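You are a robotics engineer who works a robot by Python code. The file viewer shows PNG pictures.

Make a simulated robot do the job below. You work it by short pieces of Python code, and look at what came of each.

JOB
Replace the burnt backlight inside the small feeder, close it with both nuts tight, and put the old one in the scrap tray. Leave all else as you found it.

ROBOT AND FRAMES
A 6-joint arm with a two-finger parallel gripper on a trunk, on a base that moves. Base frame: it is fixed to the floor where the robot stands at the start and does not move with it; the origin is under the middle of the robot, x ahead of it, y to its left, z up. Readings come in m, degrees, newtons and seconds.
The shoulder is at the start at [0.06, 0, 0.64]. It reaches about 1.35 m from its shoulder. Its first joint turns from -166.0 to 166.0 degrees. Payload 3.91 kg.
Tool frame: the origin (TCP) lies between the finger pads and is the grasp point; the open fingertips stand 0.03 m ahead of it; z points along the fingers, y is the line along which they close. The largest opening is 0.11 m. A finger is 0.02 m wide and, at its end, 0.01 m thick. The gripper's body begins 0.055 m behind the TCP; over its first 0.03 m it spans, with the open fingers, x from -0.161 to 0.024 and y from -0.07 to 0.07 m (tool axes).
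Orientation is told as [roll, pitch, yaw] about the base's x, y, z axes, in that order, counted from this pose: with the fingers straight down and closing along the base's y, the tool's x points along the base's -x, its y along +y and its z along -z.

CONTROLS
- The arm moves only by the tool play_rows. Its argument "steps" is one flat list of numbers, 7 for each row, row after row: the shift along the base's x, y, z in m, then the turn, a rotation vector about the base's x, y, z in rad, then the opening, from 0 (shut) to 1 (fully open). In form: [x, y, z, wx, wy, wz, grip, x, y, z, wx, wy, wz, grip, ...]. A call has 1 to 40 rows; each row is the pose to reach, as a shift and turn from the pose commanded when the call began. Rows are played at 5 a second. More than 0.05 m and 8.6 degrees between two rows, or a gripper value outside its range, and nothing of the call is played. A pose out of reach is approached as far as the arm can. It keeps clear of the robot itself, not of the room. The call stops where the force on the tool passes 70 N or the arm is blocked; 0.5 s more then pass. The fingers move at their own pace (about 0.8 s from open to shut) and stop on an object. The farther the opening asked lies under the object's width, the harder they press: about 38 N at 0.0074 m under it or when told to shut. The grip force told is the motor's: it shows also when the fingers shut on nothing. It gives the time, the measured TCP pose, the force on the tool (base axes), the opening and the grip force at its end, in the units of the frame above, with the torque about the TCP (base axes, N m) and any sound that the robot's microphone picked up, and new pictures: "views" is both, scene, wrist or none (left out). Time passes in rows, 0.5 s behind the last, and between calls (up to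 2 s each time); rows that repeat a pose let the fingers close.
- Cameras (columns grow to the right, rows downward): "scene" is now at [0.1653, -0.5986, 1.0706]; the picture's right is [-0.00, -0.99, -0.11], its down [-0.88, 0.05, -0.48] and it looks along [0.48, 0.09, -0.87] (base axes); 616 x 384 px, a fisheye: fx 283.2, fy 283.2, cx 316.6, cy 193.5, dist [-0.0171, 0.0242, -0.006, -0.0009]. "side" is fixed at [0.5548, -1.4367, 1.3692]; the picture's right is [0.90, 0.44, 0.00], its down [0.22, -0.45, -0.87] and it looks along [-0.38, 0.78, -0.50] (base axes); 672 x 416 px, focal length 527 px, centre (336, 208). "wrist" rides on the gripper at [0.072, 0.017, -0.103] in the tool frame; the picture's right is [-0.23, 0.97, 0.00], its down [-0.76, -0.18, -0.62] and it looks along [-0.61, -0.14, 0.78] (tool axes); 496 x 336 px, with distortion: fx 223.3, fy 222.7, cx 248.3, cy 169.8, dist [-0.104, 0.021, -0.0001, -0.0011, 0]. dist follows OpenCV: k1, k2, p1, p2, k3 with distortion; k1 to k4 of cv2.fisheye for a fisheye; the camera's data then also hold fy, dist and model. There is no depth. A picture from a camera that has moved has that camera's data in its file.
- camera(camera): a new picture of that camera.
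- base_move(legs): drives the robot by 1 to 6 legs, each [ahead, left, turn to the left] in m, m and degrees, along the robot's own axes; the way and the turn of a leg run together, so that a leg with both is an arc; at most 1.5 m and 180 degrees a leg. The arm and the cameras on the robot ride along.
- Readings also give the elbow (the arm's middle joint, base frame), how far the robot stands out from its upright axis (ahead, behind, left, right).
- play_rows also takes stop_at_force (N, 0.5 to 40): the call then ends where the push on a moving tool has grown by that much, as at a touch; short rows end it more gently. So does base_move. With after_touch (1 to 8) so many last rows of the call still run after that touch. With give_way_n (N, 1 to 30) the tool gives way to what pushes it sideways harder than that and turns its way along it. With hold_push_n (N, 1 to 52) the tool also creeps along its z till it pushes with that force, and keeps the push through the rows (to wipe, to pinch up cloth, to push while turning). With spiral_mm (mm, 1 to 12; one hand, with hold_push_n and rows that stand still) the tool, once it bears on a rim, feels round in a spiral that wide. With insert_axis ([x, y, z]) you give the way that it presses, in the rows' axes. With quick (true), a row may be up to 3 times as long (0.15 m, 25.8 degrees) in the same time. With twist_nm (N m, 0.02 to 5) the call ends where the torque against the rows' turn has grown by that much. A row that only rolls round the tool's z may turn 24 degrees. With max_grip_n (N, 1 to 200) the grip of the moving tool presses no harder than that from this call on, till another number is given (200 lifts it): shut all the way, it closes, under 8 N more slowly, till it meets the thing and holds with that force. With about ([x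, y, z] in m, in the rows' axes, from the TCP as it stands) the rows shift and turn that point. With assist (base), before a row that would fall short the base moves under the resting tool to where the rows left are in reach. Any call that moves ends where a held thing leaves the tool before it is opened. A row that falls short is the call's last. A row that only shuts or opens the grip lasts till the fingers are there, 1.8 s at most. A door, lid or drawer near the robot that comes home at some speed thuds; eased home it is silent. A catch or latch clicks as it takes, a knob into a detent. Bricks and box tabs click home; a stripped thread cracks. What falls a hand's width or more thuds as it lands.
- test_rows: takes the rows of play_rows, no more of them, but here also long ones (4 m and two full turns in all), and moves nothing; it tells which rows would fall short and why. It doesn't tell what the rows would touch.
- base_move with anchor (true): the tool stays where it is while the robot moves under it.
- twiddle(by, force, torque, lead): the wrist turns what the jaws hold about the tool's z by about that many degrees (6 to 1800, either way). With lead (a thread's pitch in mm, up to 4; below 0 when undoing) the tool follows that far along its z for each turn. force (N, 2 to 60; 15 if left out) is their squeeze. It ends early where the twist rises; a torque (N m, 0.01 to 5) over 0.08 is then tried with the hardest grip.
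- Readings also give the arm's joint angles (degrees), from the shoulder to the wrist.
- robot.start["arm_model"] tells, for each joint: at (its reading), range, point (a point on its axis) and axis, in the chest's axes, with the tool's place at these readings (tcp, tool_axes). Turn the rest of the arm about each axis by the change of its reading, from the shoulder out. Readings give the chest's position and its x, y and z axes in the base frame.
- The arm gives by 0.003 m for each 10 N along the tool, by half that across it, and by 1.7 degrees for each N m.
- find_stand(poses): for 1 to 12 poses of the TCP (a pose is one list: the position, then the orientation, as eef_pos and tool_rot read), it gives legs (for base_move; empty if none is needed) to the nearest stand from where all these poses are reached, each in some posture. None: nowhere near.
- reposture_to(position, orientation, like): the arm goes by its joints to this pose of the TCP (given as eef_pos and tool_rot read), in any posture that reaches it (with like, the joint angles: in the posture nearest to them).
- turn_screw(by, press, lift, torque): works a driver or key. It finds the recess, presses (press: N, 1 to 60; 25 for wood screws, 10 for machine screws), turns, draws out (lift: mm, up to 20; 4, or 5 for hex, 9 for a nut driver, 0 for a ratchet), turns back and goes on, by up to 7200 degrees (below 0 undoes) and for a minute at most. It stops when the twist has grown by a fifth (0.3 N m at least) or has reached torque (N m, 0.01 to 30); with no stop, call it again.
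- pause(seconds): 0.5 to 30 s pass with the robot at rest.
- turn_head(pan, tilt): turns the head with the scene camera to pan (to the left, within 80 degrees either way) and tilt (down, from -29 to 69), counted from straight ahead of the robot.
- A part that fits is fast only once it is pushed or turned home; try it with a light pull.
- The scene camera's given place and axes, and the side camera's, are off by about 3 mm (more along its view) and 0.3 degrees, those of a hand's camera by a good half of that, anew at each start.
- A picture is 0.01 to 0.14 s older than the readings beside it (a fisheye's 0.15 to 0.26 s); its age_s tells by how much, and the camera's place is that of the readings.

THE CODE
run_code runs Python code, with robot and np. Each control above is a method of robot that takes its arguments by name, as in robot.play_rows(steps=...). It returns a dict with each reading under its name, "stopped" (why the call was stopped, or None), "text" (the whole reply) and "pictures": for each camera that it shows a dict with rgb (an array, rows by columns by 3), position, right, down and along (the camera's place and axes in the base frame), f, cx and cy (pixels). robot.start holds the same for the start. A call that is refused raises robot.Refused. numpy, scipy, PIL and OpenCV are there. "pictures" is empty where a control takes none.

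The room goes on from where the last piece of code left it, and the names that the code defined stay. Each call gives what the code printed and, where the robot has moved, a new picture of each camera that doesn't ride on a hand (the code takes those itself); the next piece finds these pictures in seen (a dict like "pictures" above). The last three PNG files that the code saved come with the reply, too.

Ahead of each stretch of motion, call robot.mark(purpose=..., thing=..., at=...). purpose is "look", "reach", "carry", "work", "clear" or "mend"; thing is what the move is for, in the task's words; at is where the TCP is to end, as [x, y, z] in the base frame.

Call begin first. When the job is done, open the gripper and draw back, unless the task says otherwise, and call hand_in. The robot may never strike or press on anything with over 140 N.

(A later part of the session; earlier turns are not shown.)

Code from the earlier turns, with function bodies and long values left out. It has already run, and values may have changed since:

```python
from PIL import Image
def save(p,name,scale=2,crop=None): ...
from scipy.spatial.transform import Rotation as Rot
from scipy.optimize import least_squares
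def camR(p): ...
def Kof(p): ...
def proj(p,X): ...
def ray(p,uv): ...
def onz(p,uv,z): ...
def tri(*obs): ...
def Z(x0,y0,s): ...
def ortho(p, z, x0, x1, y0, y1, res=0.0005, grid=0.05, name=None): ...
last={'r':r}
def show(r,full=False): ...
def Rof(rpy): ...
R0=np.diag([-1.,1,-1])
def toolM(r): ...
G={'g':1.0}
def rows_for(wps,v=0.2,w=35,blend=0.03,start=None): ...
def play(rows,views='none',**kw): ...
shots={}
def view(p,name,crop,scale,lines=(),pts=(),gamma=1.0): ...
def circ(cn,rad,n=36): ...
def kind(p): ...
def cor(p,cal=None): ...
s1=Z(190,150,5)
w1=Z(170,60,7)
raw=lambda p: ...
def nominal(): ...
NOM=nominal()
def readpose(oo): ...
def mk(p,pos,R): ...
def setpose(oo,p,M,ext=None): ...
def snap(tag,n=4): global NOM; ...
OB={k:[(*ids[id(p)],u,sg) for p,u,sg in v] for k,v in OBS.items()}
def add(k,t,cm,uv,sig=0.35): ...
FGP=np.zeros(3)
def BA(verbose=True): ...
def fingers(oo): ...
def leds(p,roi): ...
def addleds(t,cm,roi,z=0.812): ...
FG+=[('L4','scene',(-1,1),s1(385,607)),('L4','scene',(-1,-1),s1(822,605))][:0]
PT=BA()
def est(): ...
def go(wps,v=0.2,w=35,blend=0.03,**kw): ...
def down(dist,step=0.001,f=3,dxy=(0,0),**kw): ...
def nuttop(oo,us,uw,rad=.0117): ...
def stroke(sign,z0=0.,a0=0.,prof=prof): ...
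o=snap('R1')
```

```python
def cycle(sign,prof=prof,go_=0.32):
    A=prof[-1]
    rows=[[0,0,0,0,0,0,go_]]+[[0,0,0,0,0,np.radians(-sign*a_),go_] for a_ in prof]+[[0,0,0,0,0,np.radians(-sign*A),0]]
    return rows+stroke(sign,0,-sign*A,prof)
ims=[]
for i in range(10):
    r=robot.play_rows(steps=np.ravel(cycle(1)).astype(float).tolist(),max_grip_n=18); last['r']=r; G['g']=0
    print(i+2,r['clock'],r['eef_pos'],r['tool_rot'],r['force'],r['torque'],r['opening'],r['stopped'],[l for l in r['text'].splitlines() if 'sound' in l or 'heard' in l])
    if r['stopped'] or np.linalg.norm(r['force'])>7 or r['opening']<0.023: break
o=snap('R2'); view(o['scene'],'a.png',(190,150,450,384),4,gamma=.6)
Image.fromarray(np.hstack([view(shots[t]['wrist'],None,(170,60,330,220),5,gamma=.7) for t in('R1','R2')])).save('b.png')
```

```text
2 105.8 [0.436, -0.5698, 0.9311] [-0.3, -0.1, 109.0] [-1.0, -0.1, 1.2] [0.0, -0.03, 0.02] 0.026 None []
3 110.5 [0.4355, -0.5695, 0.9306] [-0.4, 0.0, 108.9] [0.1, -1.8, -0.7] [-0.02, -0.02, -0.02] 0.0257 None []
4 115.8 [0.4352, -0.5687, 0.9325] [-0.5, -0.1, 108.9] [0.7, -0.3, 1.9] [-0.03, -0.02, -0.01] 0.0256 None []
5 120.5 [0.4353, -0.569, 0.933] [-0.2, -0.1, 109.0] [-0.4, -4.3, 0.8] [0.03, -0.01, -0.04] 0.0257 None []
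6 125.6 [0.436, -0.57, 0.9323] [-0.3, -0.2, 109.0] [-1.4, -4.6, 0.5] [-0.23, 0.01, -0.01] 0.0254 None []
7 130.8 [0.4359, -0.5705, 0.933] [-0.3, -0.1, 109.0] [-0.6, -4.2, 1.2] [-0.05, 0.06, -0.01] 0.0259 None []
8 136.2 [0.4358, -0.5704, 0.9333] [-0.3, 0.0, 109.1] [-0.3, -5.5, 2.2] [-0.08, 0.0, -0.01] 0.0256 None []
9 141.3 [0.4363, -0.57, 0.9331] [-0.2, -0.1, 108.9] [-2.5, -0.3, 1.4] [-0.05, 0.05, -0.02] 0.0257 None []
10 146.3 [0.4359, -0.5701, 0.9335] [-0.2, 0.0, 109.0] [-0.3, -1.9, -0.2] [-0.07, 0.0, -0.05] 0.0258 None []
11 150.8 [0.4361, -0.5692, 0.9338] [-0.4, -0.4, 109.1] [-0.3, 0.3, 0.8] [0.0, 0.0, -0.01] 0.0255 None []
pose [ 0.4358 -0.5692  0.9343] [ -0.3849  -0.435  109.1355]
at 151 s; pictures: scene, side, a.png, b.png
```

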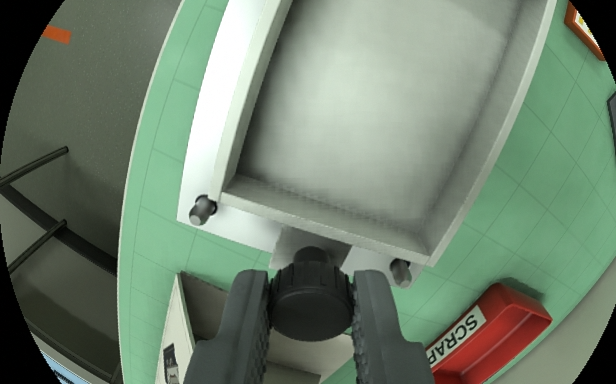

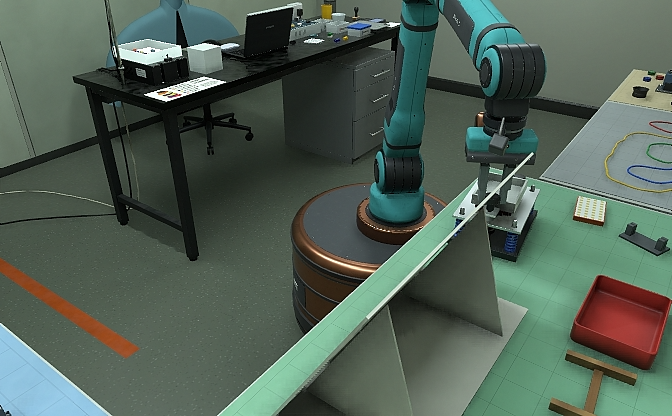

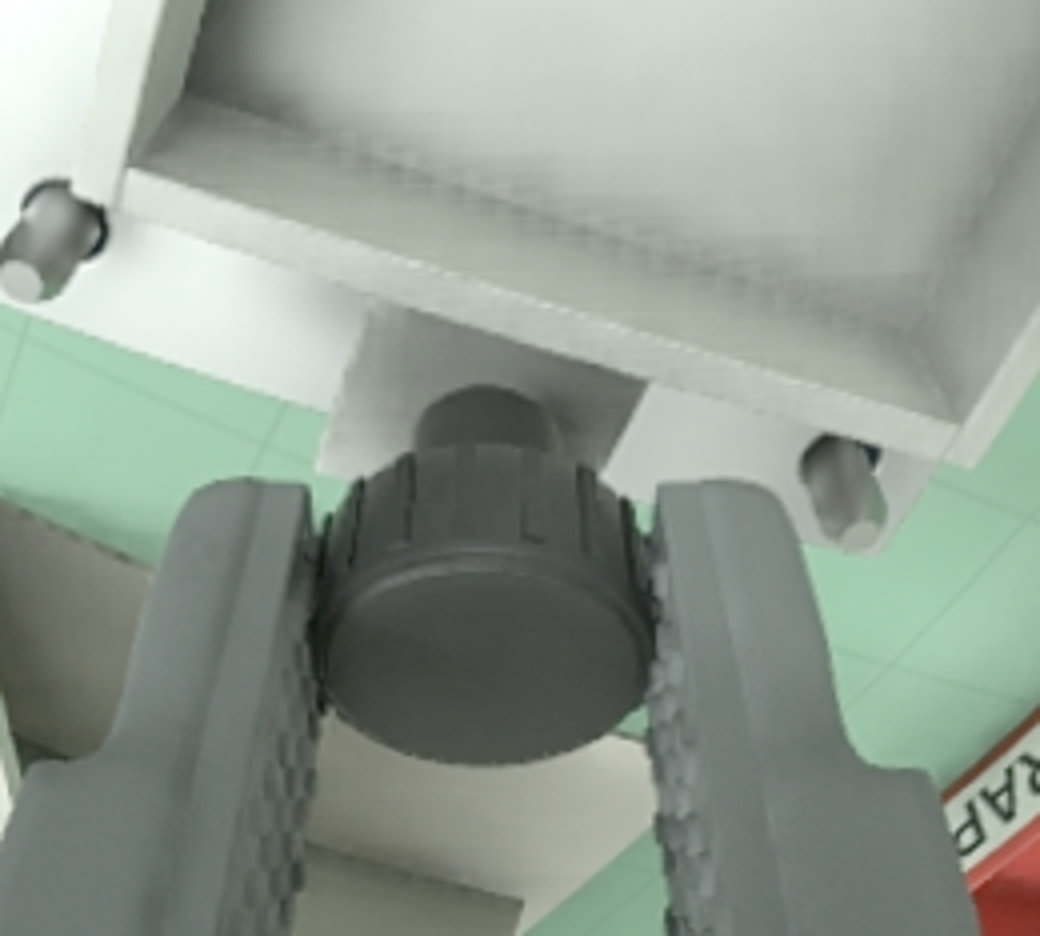

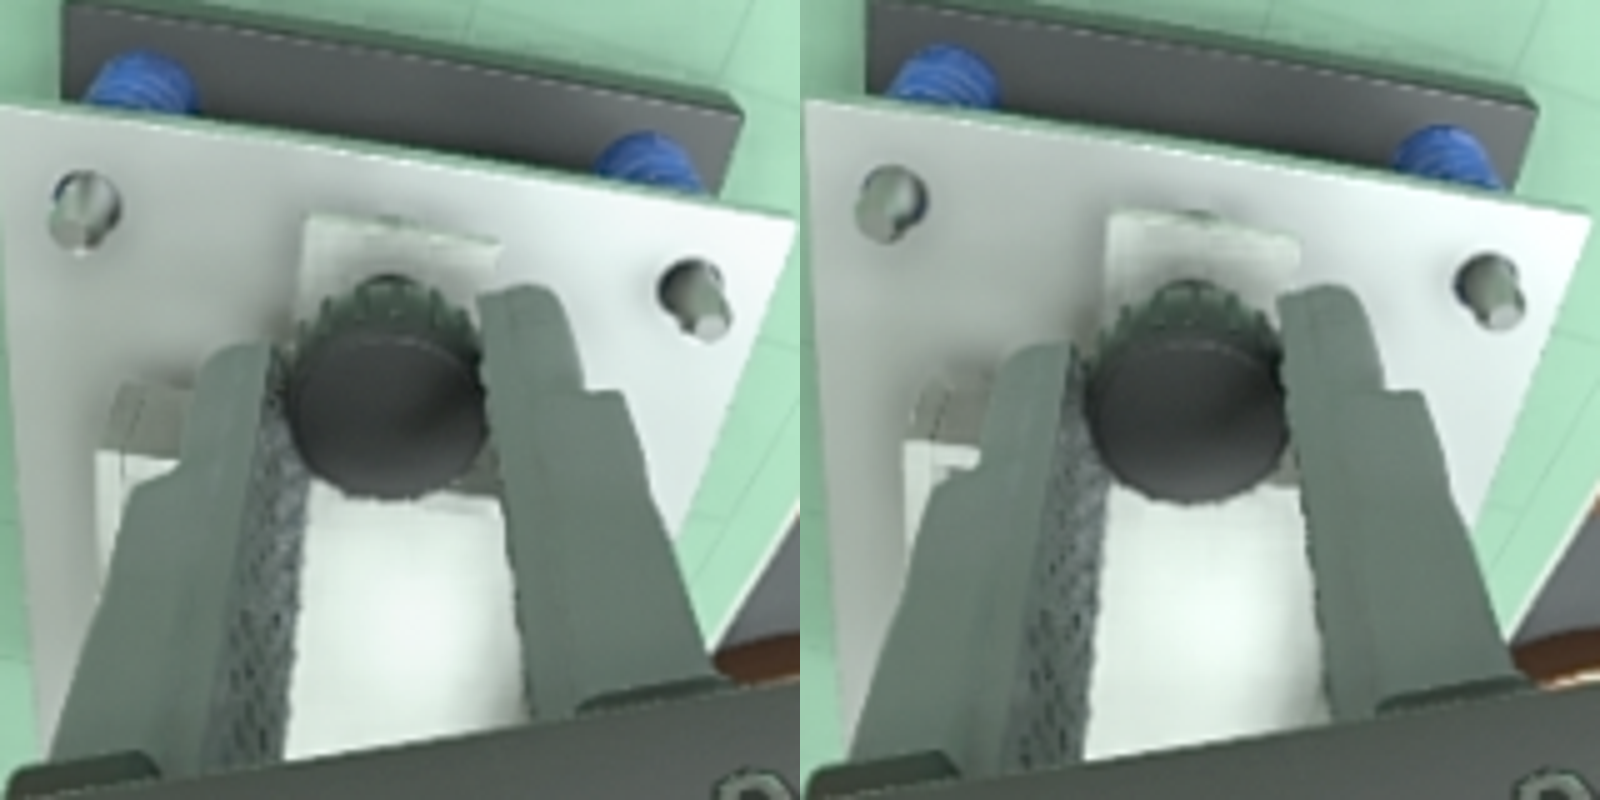

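```python
robot.mark(purpose='carry',thing='right nut',at=[0.45,-0.335,0.851])
play([[0,0,z,0,0,0,0] for z in (0.001,0.0025,0.0045,0.007)],stop_at_force=3)
o=snap('R3'); view(o['scene'],'a.png',(190,150,450,384),5,gamma=.6)
view(o['wrist'],'b.png',(170,60,330,220),7,gamma=.7);
```

```text
{'clock': 152.2, 'eef_pos': [0.4357, -0.5699, 0.9424], 'tool_rot': [-0.4, -0.4, 108.9], 'force': [0.5, -0.1, -1.1], 'torque': [0.01, 0.0, 0.01], 'opening': 0.0255, 'grasp_force': 18.4, 'stopped': None} q [56.8, 8.6, 0.0, 93.5, 0.5, 78.0, -165.8]
  >> joints allow a turn about the tool's z of: [330.0, 0.0]
pose [ 0.4355 -0.5696  0.942 ] [ -0.3657  -0.4676 108.9221]
at 152 s; pictures: scene, side, a.png, b.png
```

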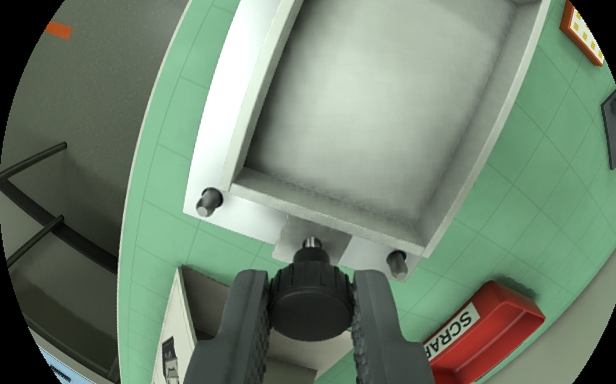

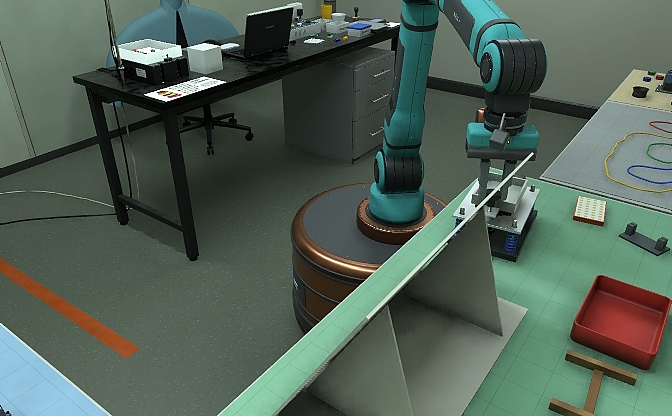

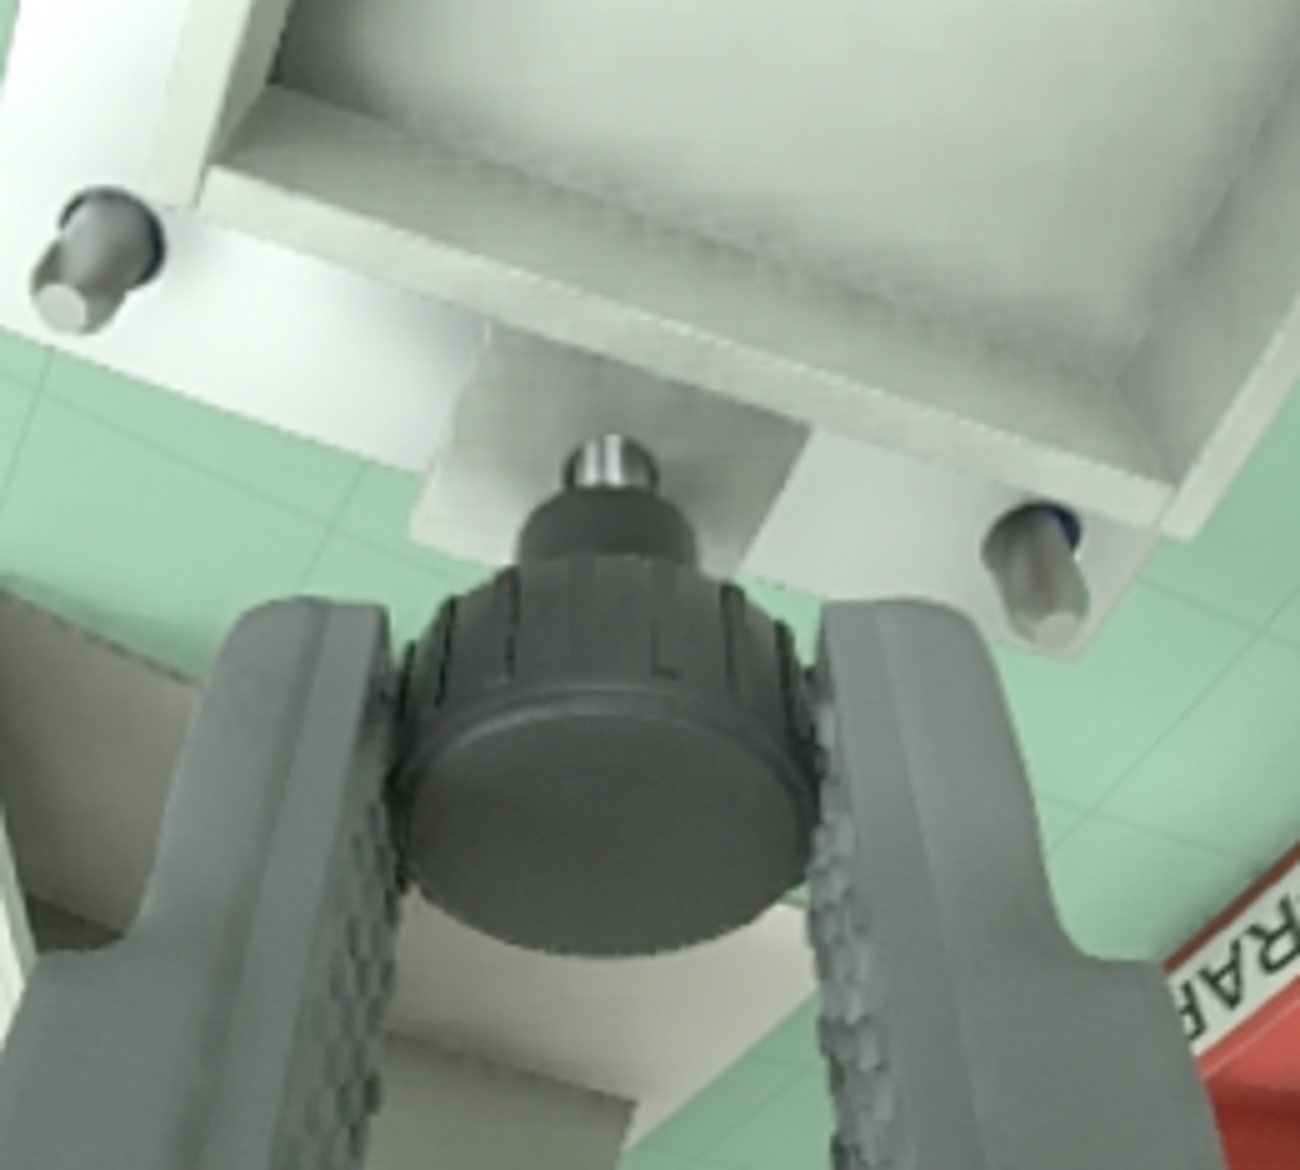

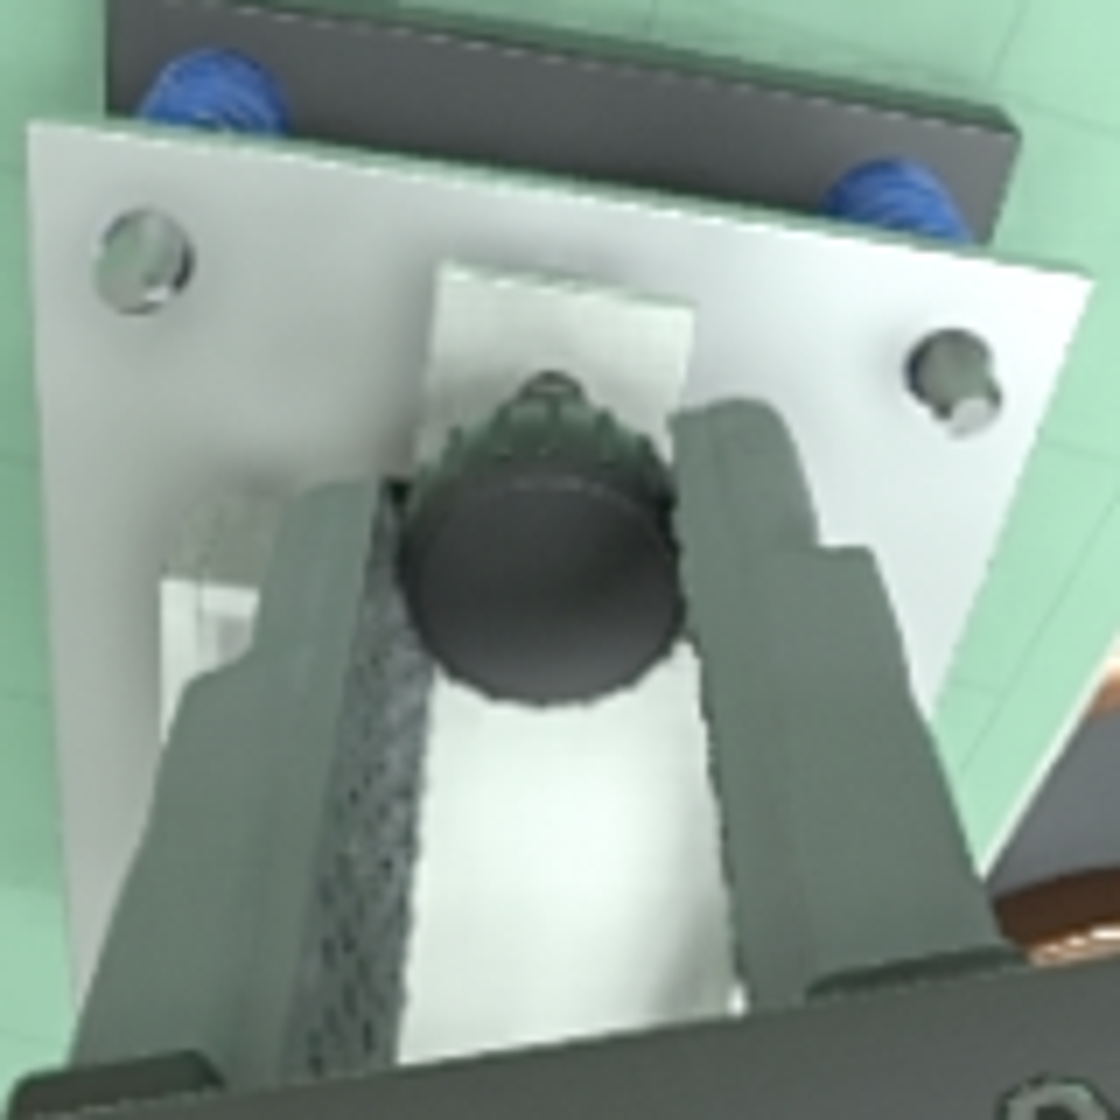

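```python
nRt=(nuttop(o,s1(609,831),w1(548,590))-o['p'])@o['M']
go([([0.4357,-0.5698,0.982],106,0),([0.45,-0.345,0.975],96,0),([0.45,-0.337,0.90],95,0),([0.45,-0.337,0.855],95,0)],v=0.14,blend=0.022)
down(0.009,f=2.5)
o=snap('PR'); view(o['scene'],'a.png',(150,0,490,384),3,gamma=.6);
```

```text
nut [ 0.4352 -0.569   0.9224] rel [-0.0003  0.0007 -0.0196] tool [-0.0006  0.0002  0.0196] res [ 0.1603  0.0196  0.3329 -0.053 ]
{'clock': 155.9, 'eef_pos': [0.4501, -0.3365, 0.855], 'tool_rot': [0.0, 0.1, 95.2], 'force': [-0.6, -0.4, -0.1], 'torque': [0.02, -0.05, 0.0], 'opening': 0.0255, 'grasp_force': 18.6, 'stopped': None} q [40.8, -5.3, 0.0, 118.5, -0.2, 66.5, -136.0]
  >> joints allow a turn about the tool's z of: [300.0, -30.0]
{'clock': 158.2, 'eef_pos': [0.4498, -0.337, 0.848], 'tool_rot': [0.0, 0.1, 95.2], 'force': [0.0, -0.7, 0.8], 'torque': [0.0, -0.02, 0.0], 'opening': 0.0255, 'grasp_force': 18.3, 'stopped': "stopped in row 9: the force on the tool changed by as much as was asked; the commanded pose now lies on the row's line, as far along as the tool got"} q [40.8, -5.1, 0.0, 119.0, -0.1, 65.8, -135.9]
  >> joints allow a turn about the tool's z of: [300.0, -30.0]
  >> stopped in row 9: the force on the tool changed by as much as was asked; the commanded pose now lies on the row's line, as far along as the tool got
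pose [ 0.4499 -0.3368  0.8481] [-0.0011  0.146  95.1902]
at 158 s; pictures: scene, side, a.png
```

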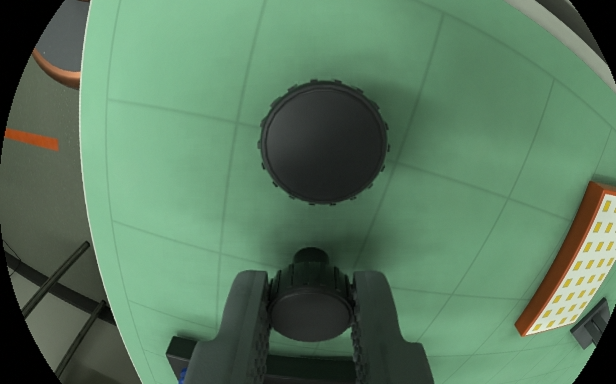

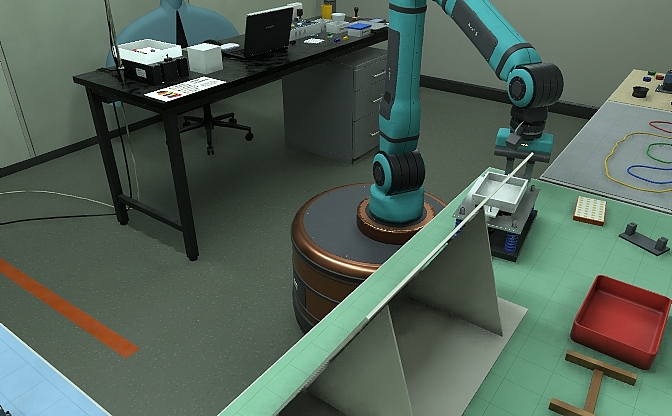

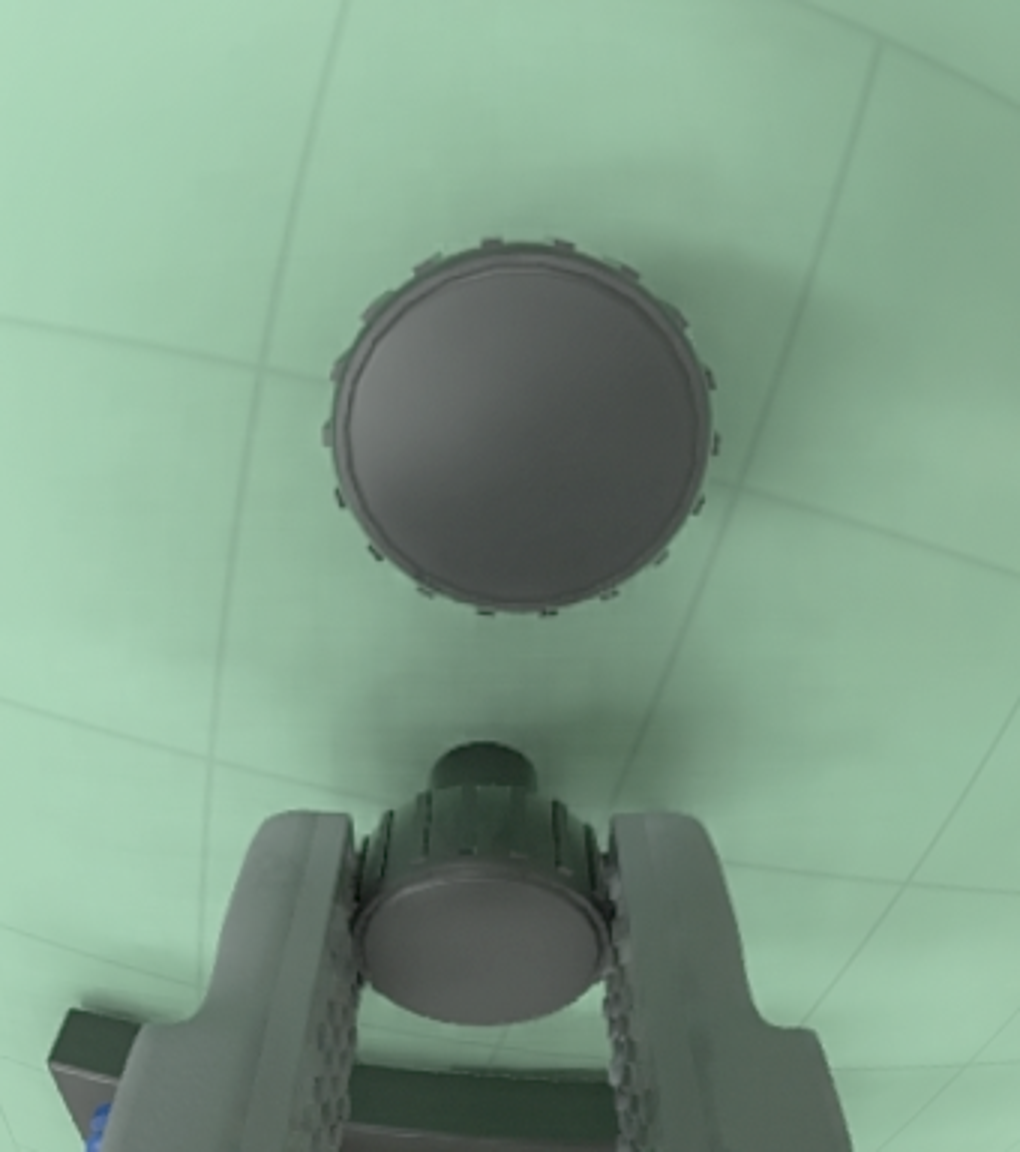

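```python
parkR=shots['PR']['p']+shots['PR']['M']@nRt
robot.mark(purpose='clear',thing='right nut',at=[0.45,-0.337,0.88])
play([[0,0,0,0,0,0,0.29],[0,0,0,0,0,0,0.36]])
shots['PR']['r2']=last['r']
def est():
    oo=list(shots.values())[-1]
    if oo['r'] is last['r'] or oo.get('r2') is last['r']: return {'eef_pos':oo['p'],'tool_rot':Rot.from_matrix(oo['M']@R0).as_euler('xyz',degrees=True)}
    return last['r']
robot.mark(purpose='reach',thing='feeder tray',at=[0.439,-0.4954,0.94])
go([([0.45,-0.337,0.885],95,0.4),([0.448,-0.345,0.965],92,0.6),([0.439,-0.4954,0.97],87.2,0.87),([0.439,-0.4954,0.94],87.2,0.87)],v=0.15,blend=0.03)
o=snap('T0')
def rect(cx,cy,z,hx,hy,yaw):
    Rm=Rot.from_euler('z',yaw,degrees=True).as_matrix(); return np.array([[hx,hy,0],[hx,-hy,0],[-hx,-hy,0],[-hx,hy,0],[hx,hy,0]])@Rm.T+[cx,cy,z]
L=[rect(0.4389,-0.4954,0.8982,.0396,.0546,-2.8)]
view(o['scene'],'a.png',(130,60,500,384),4,L,gamma=1.2)
view(o['wrist'],'b.png',(140,0,360,220),5,L,gamma=1.5);
```

```text
{'clock': 159.2, 'eef_pos': [0.4503, -0.3368, 0.8482], 'tool_rot': [0.1, 0.0, 95.2], 'force': [0.3, -0.1, -0.4], 'torque': [-0.03, 0.04, 0.01], 'opening': 0.0397, 'grasp_force': 0.0, 'stopped': None} q [40.7, -5.1, 0.0, 118.9, -0.1, 66.0, -135.9]
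  >> mean force: [-0.01, -0.18, 0.33]
  >> joints allow a turn about the tool's z of: [300.0, -30.0]
{'clock': 162.2, 'eef_pos': [0.4386, -0.4954, 0.9401], 'tool_rot': [0.2, 0.0, 87.0], 'force': [0.0, 0.4, 0.2], 'torque': [0.02, -0.01, 0.02], 'opening': 0.0954, 'grasp_force': 0.1, 'stopped': None} q [52.6, 3.0, 0.0, 100.4, 0.0, 76.5, -139.5]
  >> joints allow a turn about the tool's z of: [310.0, -30.0]
pose [ 0.4392 -0.4955  0.9404] [ 0.1513 -0.036  86.9413]
at 162 s; pictures: scene, side, a.png, b.png
```

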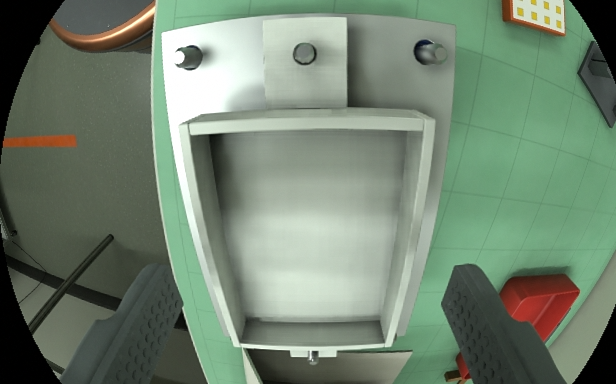

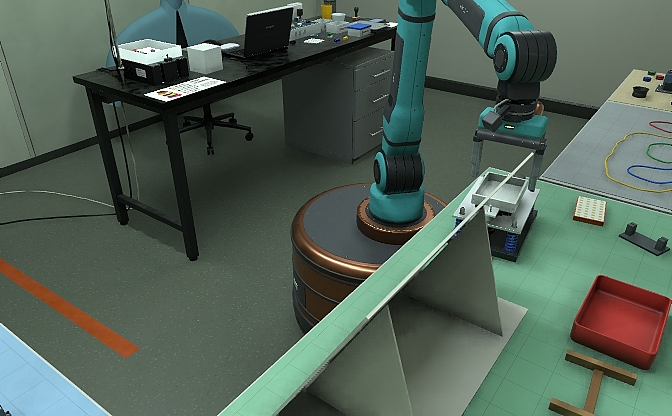

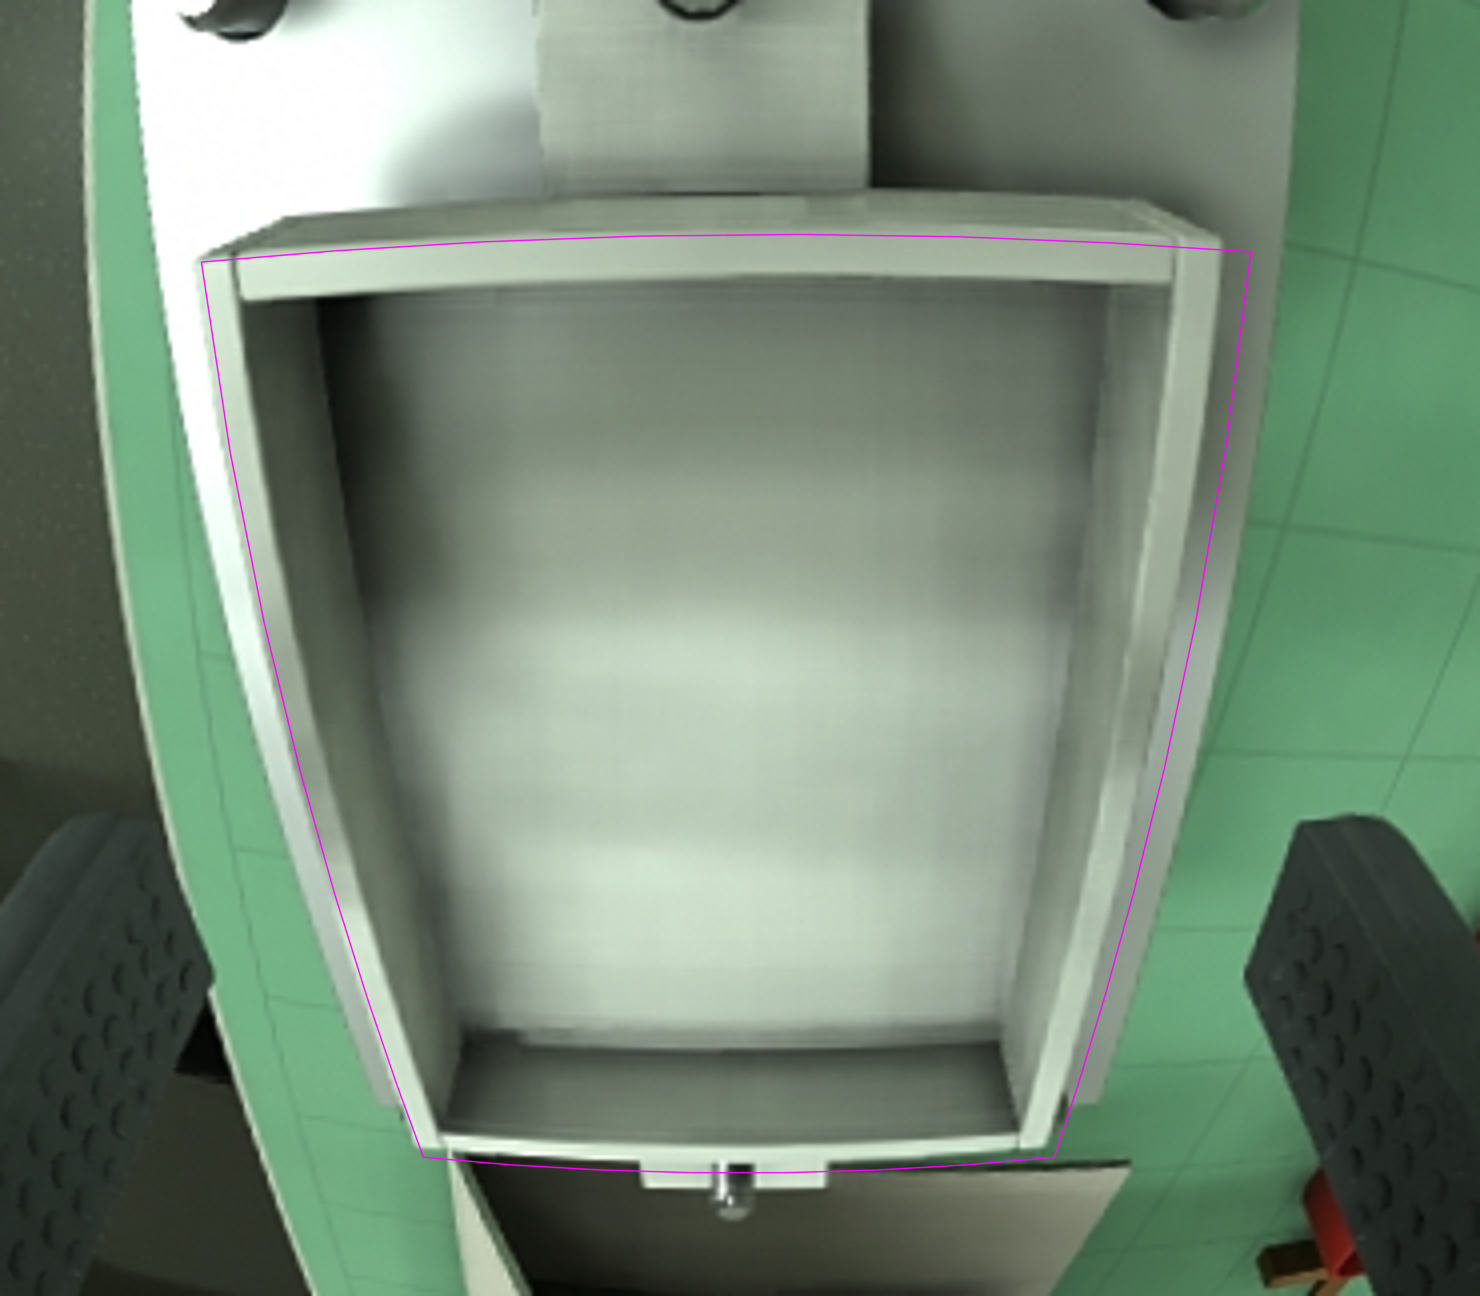

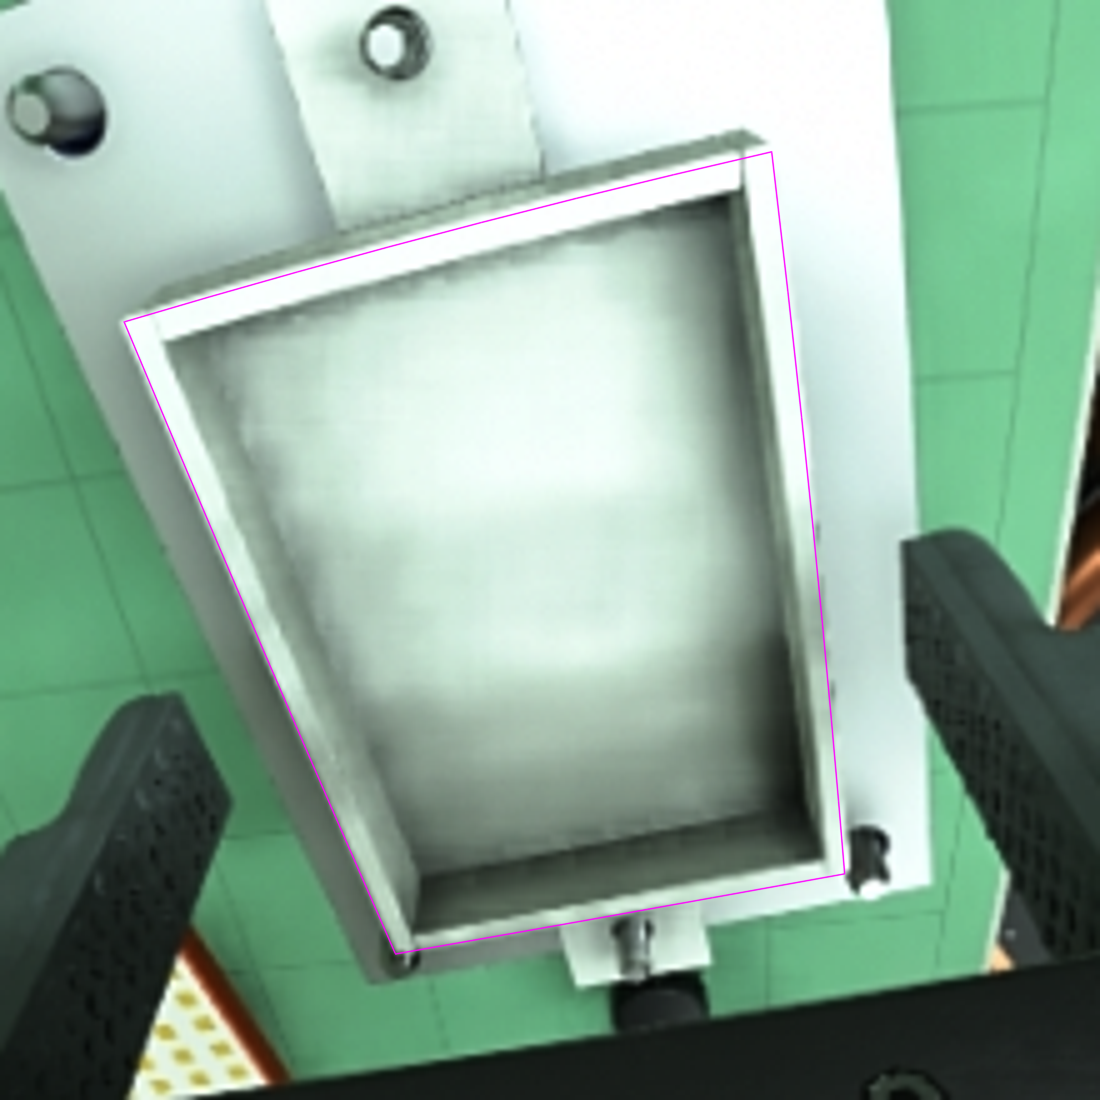

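```python
view(o['scene'],'a.png',(150,0,470,140),5,gamma=1.0);
s5=Z(130,60,4);w5=Z(140,0,5)
for k,us,uw in [('FL',(196,259),(846,876)),('BL',(1222,243),(396,955)),('FR',(418,1149),(772,149)),('BR',(1046,1146),(122,317))]:
    add('T0 '+k,'T0','scene',s5(*us));add('T0 '+k,'T0','wrist',w5(*uw))
add('studR','T0','scene',s5(732,1212),.5);add('studR','T0','wrist',w5(386,44));add('pin BR','T0','wrist',w5(33,110));add('pin FL','T0','wrist',w5(873,888),.5)
FG+=[('T0','scene',(-1,-1),s5(1299,823)),('T0','scene',(1,-1),s5(1243,976)),('T0','scene',(1,1),s5(215,977)),('T0','wrist',(1,-1),w5(178,692)),('T0','wrist',(-1,-1),w5(234,803)),('T0','wrist',(1,1),w5(901,541)),('T0','wrist',(-1,1),w5(904,668))]
add('pin BR','R3','scene',s1(1055,627));add('pin FR','R3','scene',s1(62,305));add('pin FR','R3','wrist',w1(971,416));add('pin FR','R0','wrist',w1(200,88));add('pin FR','R0','scene',s1(896,676))
```

```text
at 162 s; pictures: a.png
```

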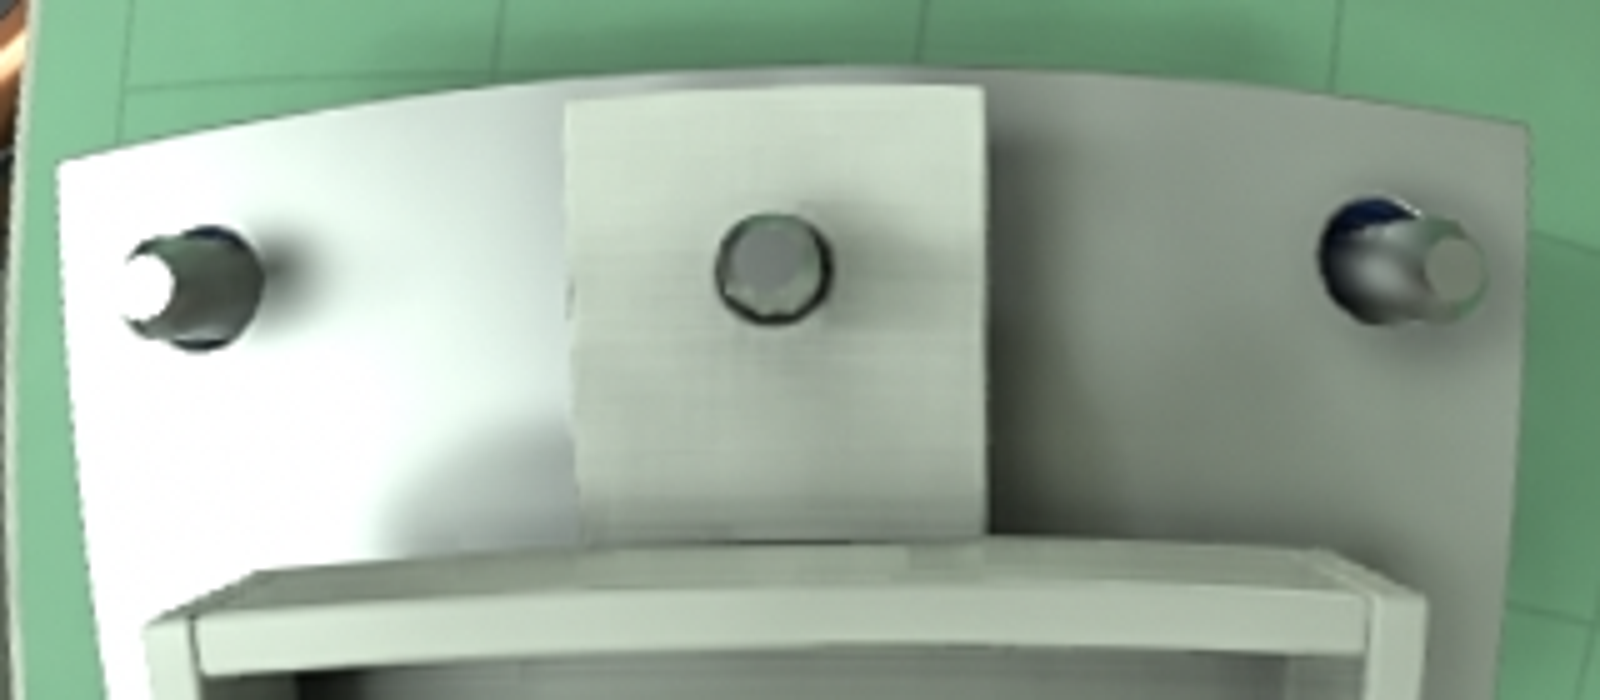

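```python
s6=Z(150,0,5)
add('studL','T0','scene',s6(768,255));add('studL','T0','wrist',w5(638,975),.6);add('pin FL','T0','scene',s6(146,287));add('pin BL','T0','scene',s6(1452,265))
add('plateT FL','T0','scene',s6(57,163));add('plateT FL','T0','wrist',w5(931,883));add('plateT BL','T0','scene',s6(1528,127));add('plateT BL','T0','wrist',w5(370,985),.6)
PT=BA(False)
for k in PT:
    if k.startswith(('T0','stud','pin','led','plateT')): print(k,PT[k],[np.round(proj(shots[t][cm],PT[k])[0]-u,1).tolist() for t,cm,u,_ in OB[k] if t!='S0'])
T=np.array([PT['T0 '+k] for k in('FL','BL','FR','BR')]); tc=T.mean(0); dv=T[0]+T[1]-T[2]-T[3]
o=shots['T0']; print(tc,tc-o['p'],np.degrees(np.arctan2(dv[1],dv[0])),est())
print([np.round(proj(shots[t][cm],shots[t]['M']@[sx*(.01+FGP[0]),sy*(shots[t]['r']['opening']/2+FGP[1]),.03+FGP[2]]+shots[t]['p'])[0]-u,1).tolist() for t,cm,(sx,sy),u in FG])
```

```text
rms 1.0119240508489964 [[ 0.0014  0.0011  0.0013  0.0049  0.0032  0.0045]
 [ 0.0006 -0.0017  0.0009 -0.0002  0.0026 -0.0003]
 [ 0.0003 -0.0003  0.0002  0.0001 -0.0018 -0.0006]
 [-0.0002  0.001  -0.0002 -0.0021 -0.0007 -0.0016]] fing [-0.0004  0.0007 -0.0002] {'L0': array([ 0.4434, -0.4176,  0.9759]), 'L1': array([ 0.441 , -0.4215,  0.9321]), 'L4': array([ 0.4421, -0.4214,  0.9414]), 'R0': array([ 0.4354, -0.5695,  0.9525]), 'R3': array([ 0.4357, -0.5701,  0.9416]), 'T0': array([ 0.4396, -0.4953,  0.9415])}
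pin BL [ 0.4905 -0.4201  0.8787] [[-0.4, 0.1], [-0.1, -0.1], [-0.1, -0.7], [-0.1, -0.1], [1.0, 0.2]]
pin BR [ 0.4833 -0.577   0.8779] [[0.5, -0.8], [-0.4, 0.2], [0.2, 0.0], [-0.0, 0.0]]
pin FL [ 0.3947 -0.4153  0.8783] [[-0.4, -0.1], [-0.7, -0.2], [0.1, -0.0], [0.4, 0.1], [0.5, 0.7], [0.3, -0.8], [-0.1, -0.2]]
led07 [ 0.588  -0.2958  0.8102] [[-0.0, 0.0], [-0.0, 0.0]]
led37 [ 0.6285 -0.2962  0.8107] [[-0.1, 0.0], [-0.1, 0.1]]
led03 [ 0.5873 -0.3425  0.8105] [[-0.0, 0.0], [0.0, -0.0], [0.0, 0.1]]
led33 [ 0.6281 -0.3427  0.8107] [[-0.0, -0.0], [0.0, -0.0], [-0.0, 0.1]]
led00 [ 0.5869 -0.3774  0.8107] [[0.0, 0.0], [0.0, -0.1], [0.2, -0.0]]
led30 [ 0.6277 -0.3776  0.8108] [[0.0, -0.0], [0.0, 0.0], [-0.1, 0.0]]
T0 FL [ 0.4023 -0.4382  0.8997] [[0.0, 0.0], [0.0, 0.0]]
T0 BL [ 0.4794 -0.442   0.8997] [[0.1, 0.0], [2.4, -0.2]]
T0 FR [ 0.3963 -0.5476  0.8981] [[0.3, 0.0], [0.4, 0.0]]
T0 BR [ 0.4758 -0.5519  0.8975] [[0.6, 0.1], [1.4, -0.2]]
studR [ 0.4355 -0.5696  0.8933] [[1.8, 0.1], [0.3, -0.0]]
pin FR [ 0.3869 -0.5714  0.8784] [[0.2, -0.0], [0.0, -0.2], [-0.1, 0.0], [-0.0, 0.2]]
studL [ 0.4415 -0.4211  0.8955] [[0.0, 0.0], [0.6, -0.0]]
plateT FL [ 0.3813 -0.4011  0.8665] [[0.0, 0.0], [0.1, 0.0]]
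plateT BL [ 0.5031 -0.4065  0.8666] [[0.1, -0.0], [1.6, -0.4]]
[ 0.4384 -0.4949  0.8987] [-0.0012  0.0004 -0.0428] 87.48056525395045 {'eef_pos': array([ 0.4396, -0.4953,  0.9415]), 'tool_rot': array([ 0.1371, -0.0729, 86.8705])}
[[-0.4, -0.1], [-0.2, -0.6], [-0.5, -0.1], [-0.2, -0.7], [-0.0, -0.2], [0.2, 0.5], [-0.5, -0.1], [-0.7, -0.0], [-0.0, -0.7], [-0.3, -0.7], [-0.0, -0.1], [-1.1, -0.1], [1.1, 1.6], [1.1, 2.1], [1.6, 2.2], [-0.0, 0.1], [-0.4, -0.0], [-0.5, 0.1], [0.1, 0.8]]
at 162 s; pictures: none, as the robot has not moved
```

```python
for t,oo in shots.items():
    print(t,oo['r']['head pan, tilt'],(raw(oo['scene'])['position']-oo['p'])@oo['M'],np.degrees(Rot.from_matrix(oo['M'].T@camR(raw(oo['scene']))@NOM['scene'][1].T).as_rotvec()))
Image.fromarray(np.vstack([view(shots[t]['scene'],None,(220,255,420,305),6,gamma=.6) for t in('L2','L4','PL','R1','R3','PR')])).save('a.png')
```

```text
L0 [0.1, 25.1] [-0.0694 -0.0001 -0.0377] [-0.0002  0.0691  0.0536]
L1 [0.1, 25.1] [-0.0698 -0.0003 -0.0377] [ 0.0255  0.0441 -0.0018]
L2 [0.1, 25.1] [-0.0699 -0.0004 -0.0377] [-0.0023  0.0076 -0.0022]
L3 [0.1, 25.1] [-0.0694  0.0003 -0.0381] [ 0.0028 -0.0397 -0.0076]
L4 [0.1, 25.1] [-0.0697  0.0004 -0.0378] [ 0.0089 -0.0374 -0.0283]
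PL [0.1, 25.1] [-0.0697 -0.0004 -0.038 ] [ 0.0016 -0.0311 -0.013 ]
R0 [0.1, 25.1] [-0.0698  0.0001 -0.0372] [ 0.0083 -0.038   0.0162]
R1 [0.1, 25.1] [-0.0696 -0.0001 -0.0379] [-0.0075 -0.0441  0.0078]
R2 [0.1, 25.1] [-0.0696  0.0004 -0.0375] [-0.0084  0.0204  0.0161]
R3 [0.1, 25.1] [-0.0701 -0.0002 -0.0379] [-0.02    0.0143 -0.0029]
PR [0.1, 25.1] [-0.07    0.     -0.0382] [-0.0214  0.0412 -0.0227]
T0 [0.1, 25.1] [-0.0701  0.0005 -0.0366] [ 0.0102  0.0121 -0.0381]
at 162 s; pictures: a.png
```

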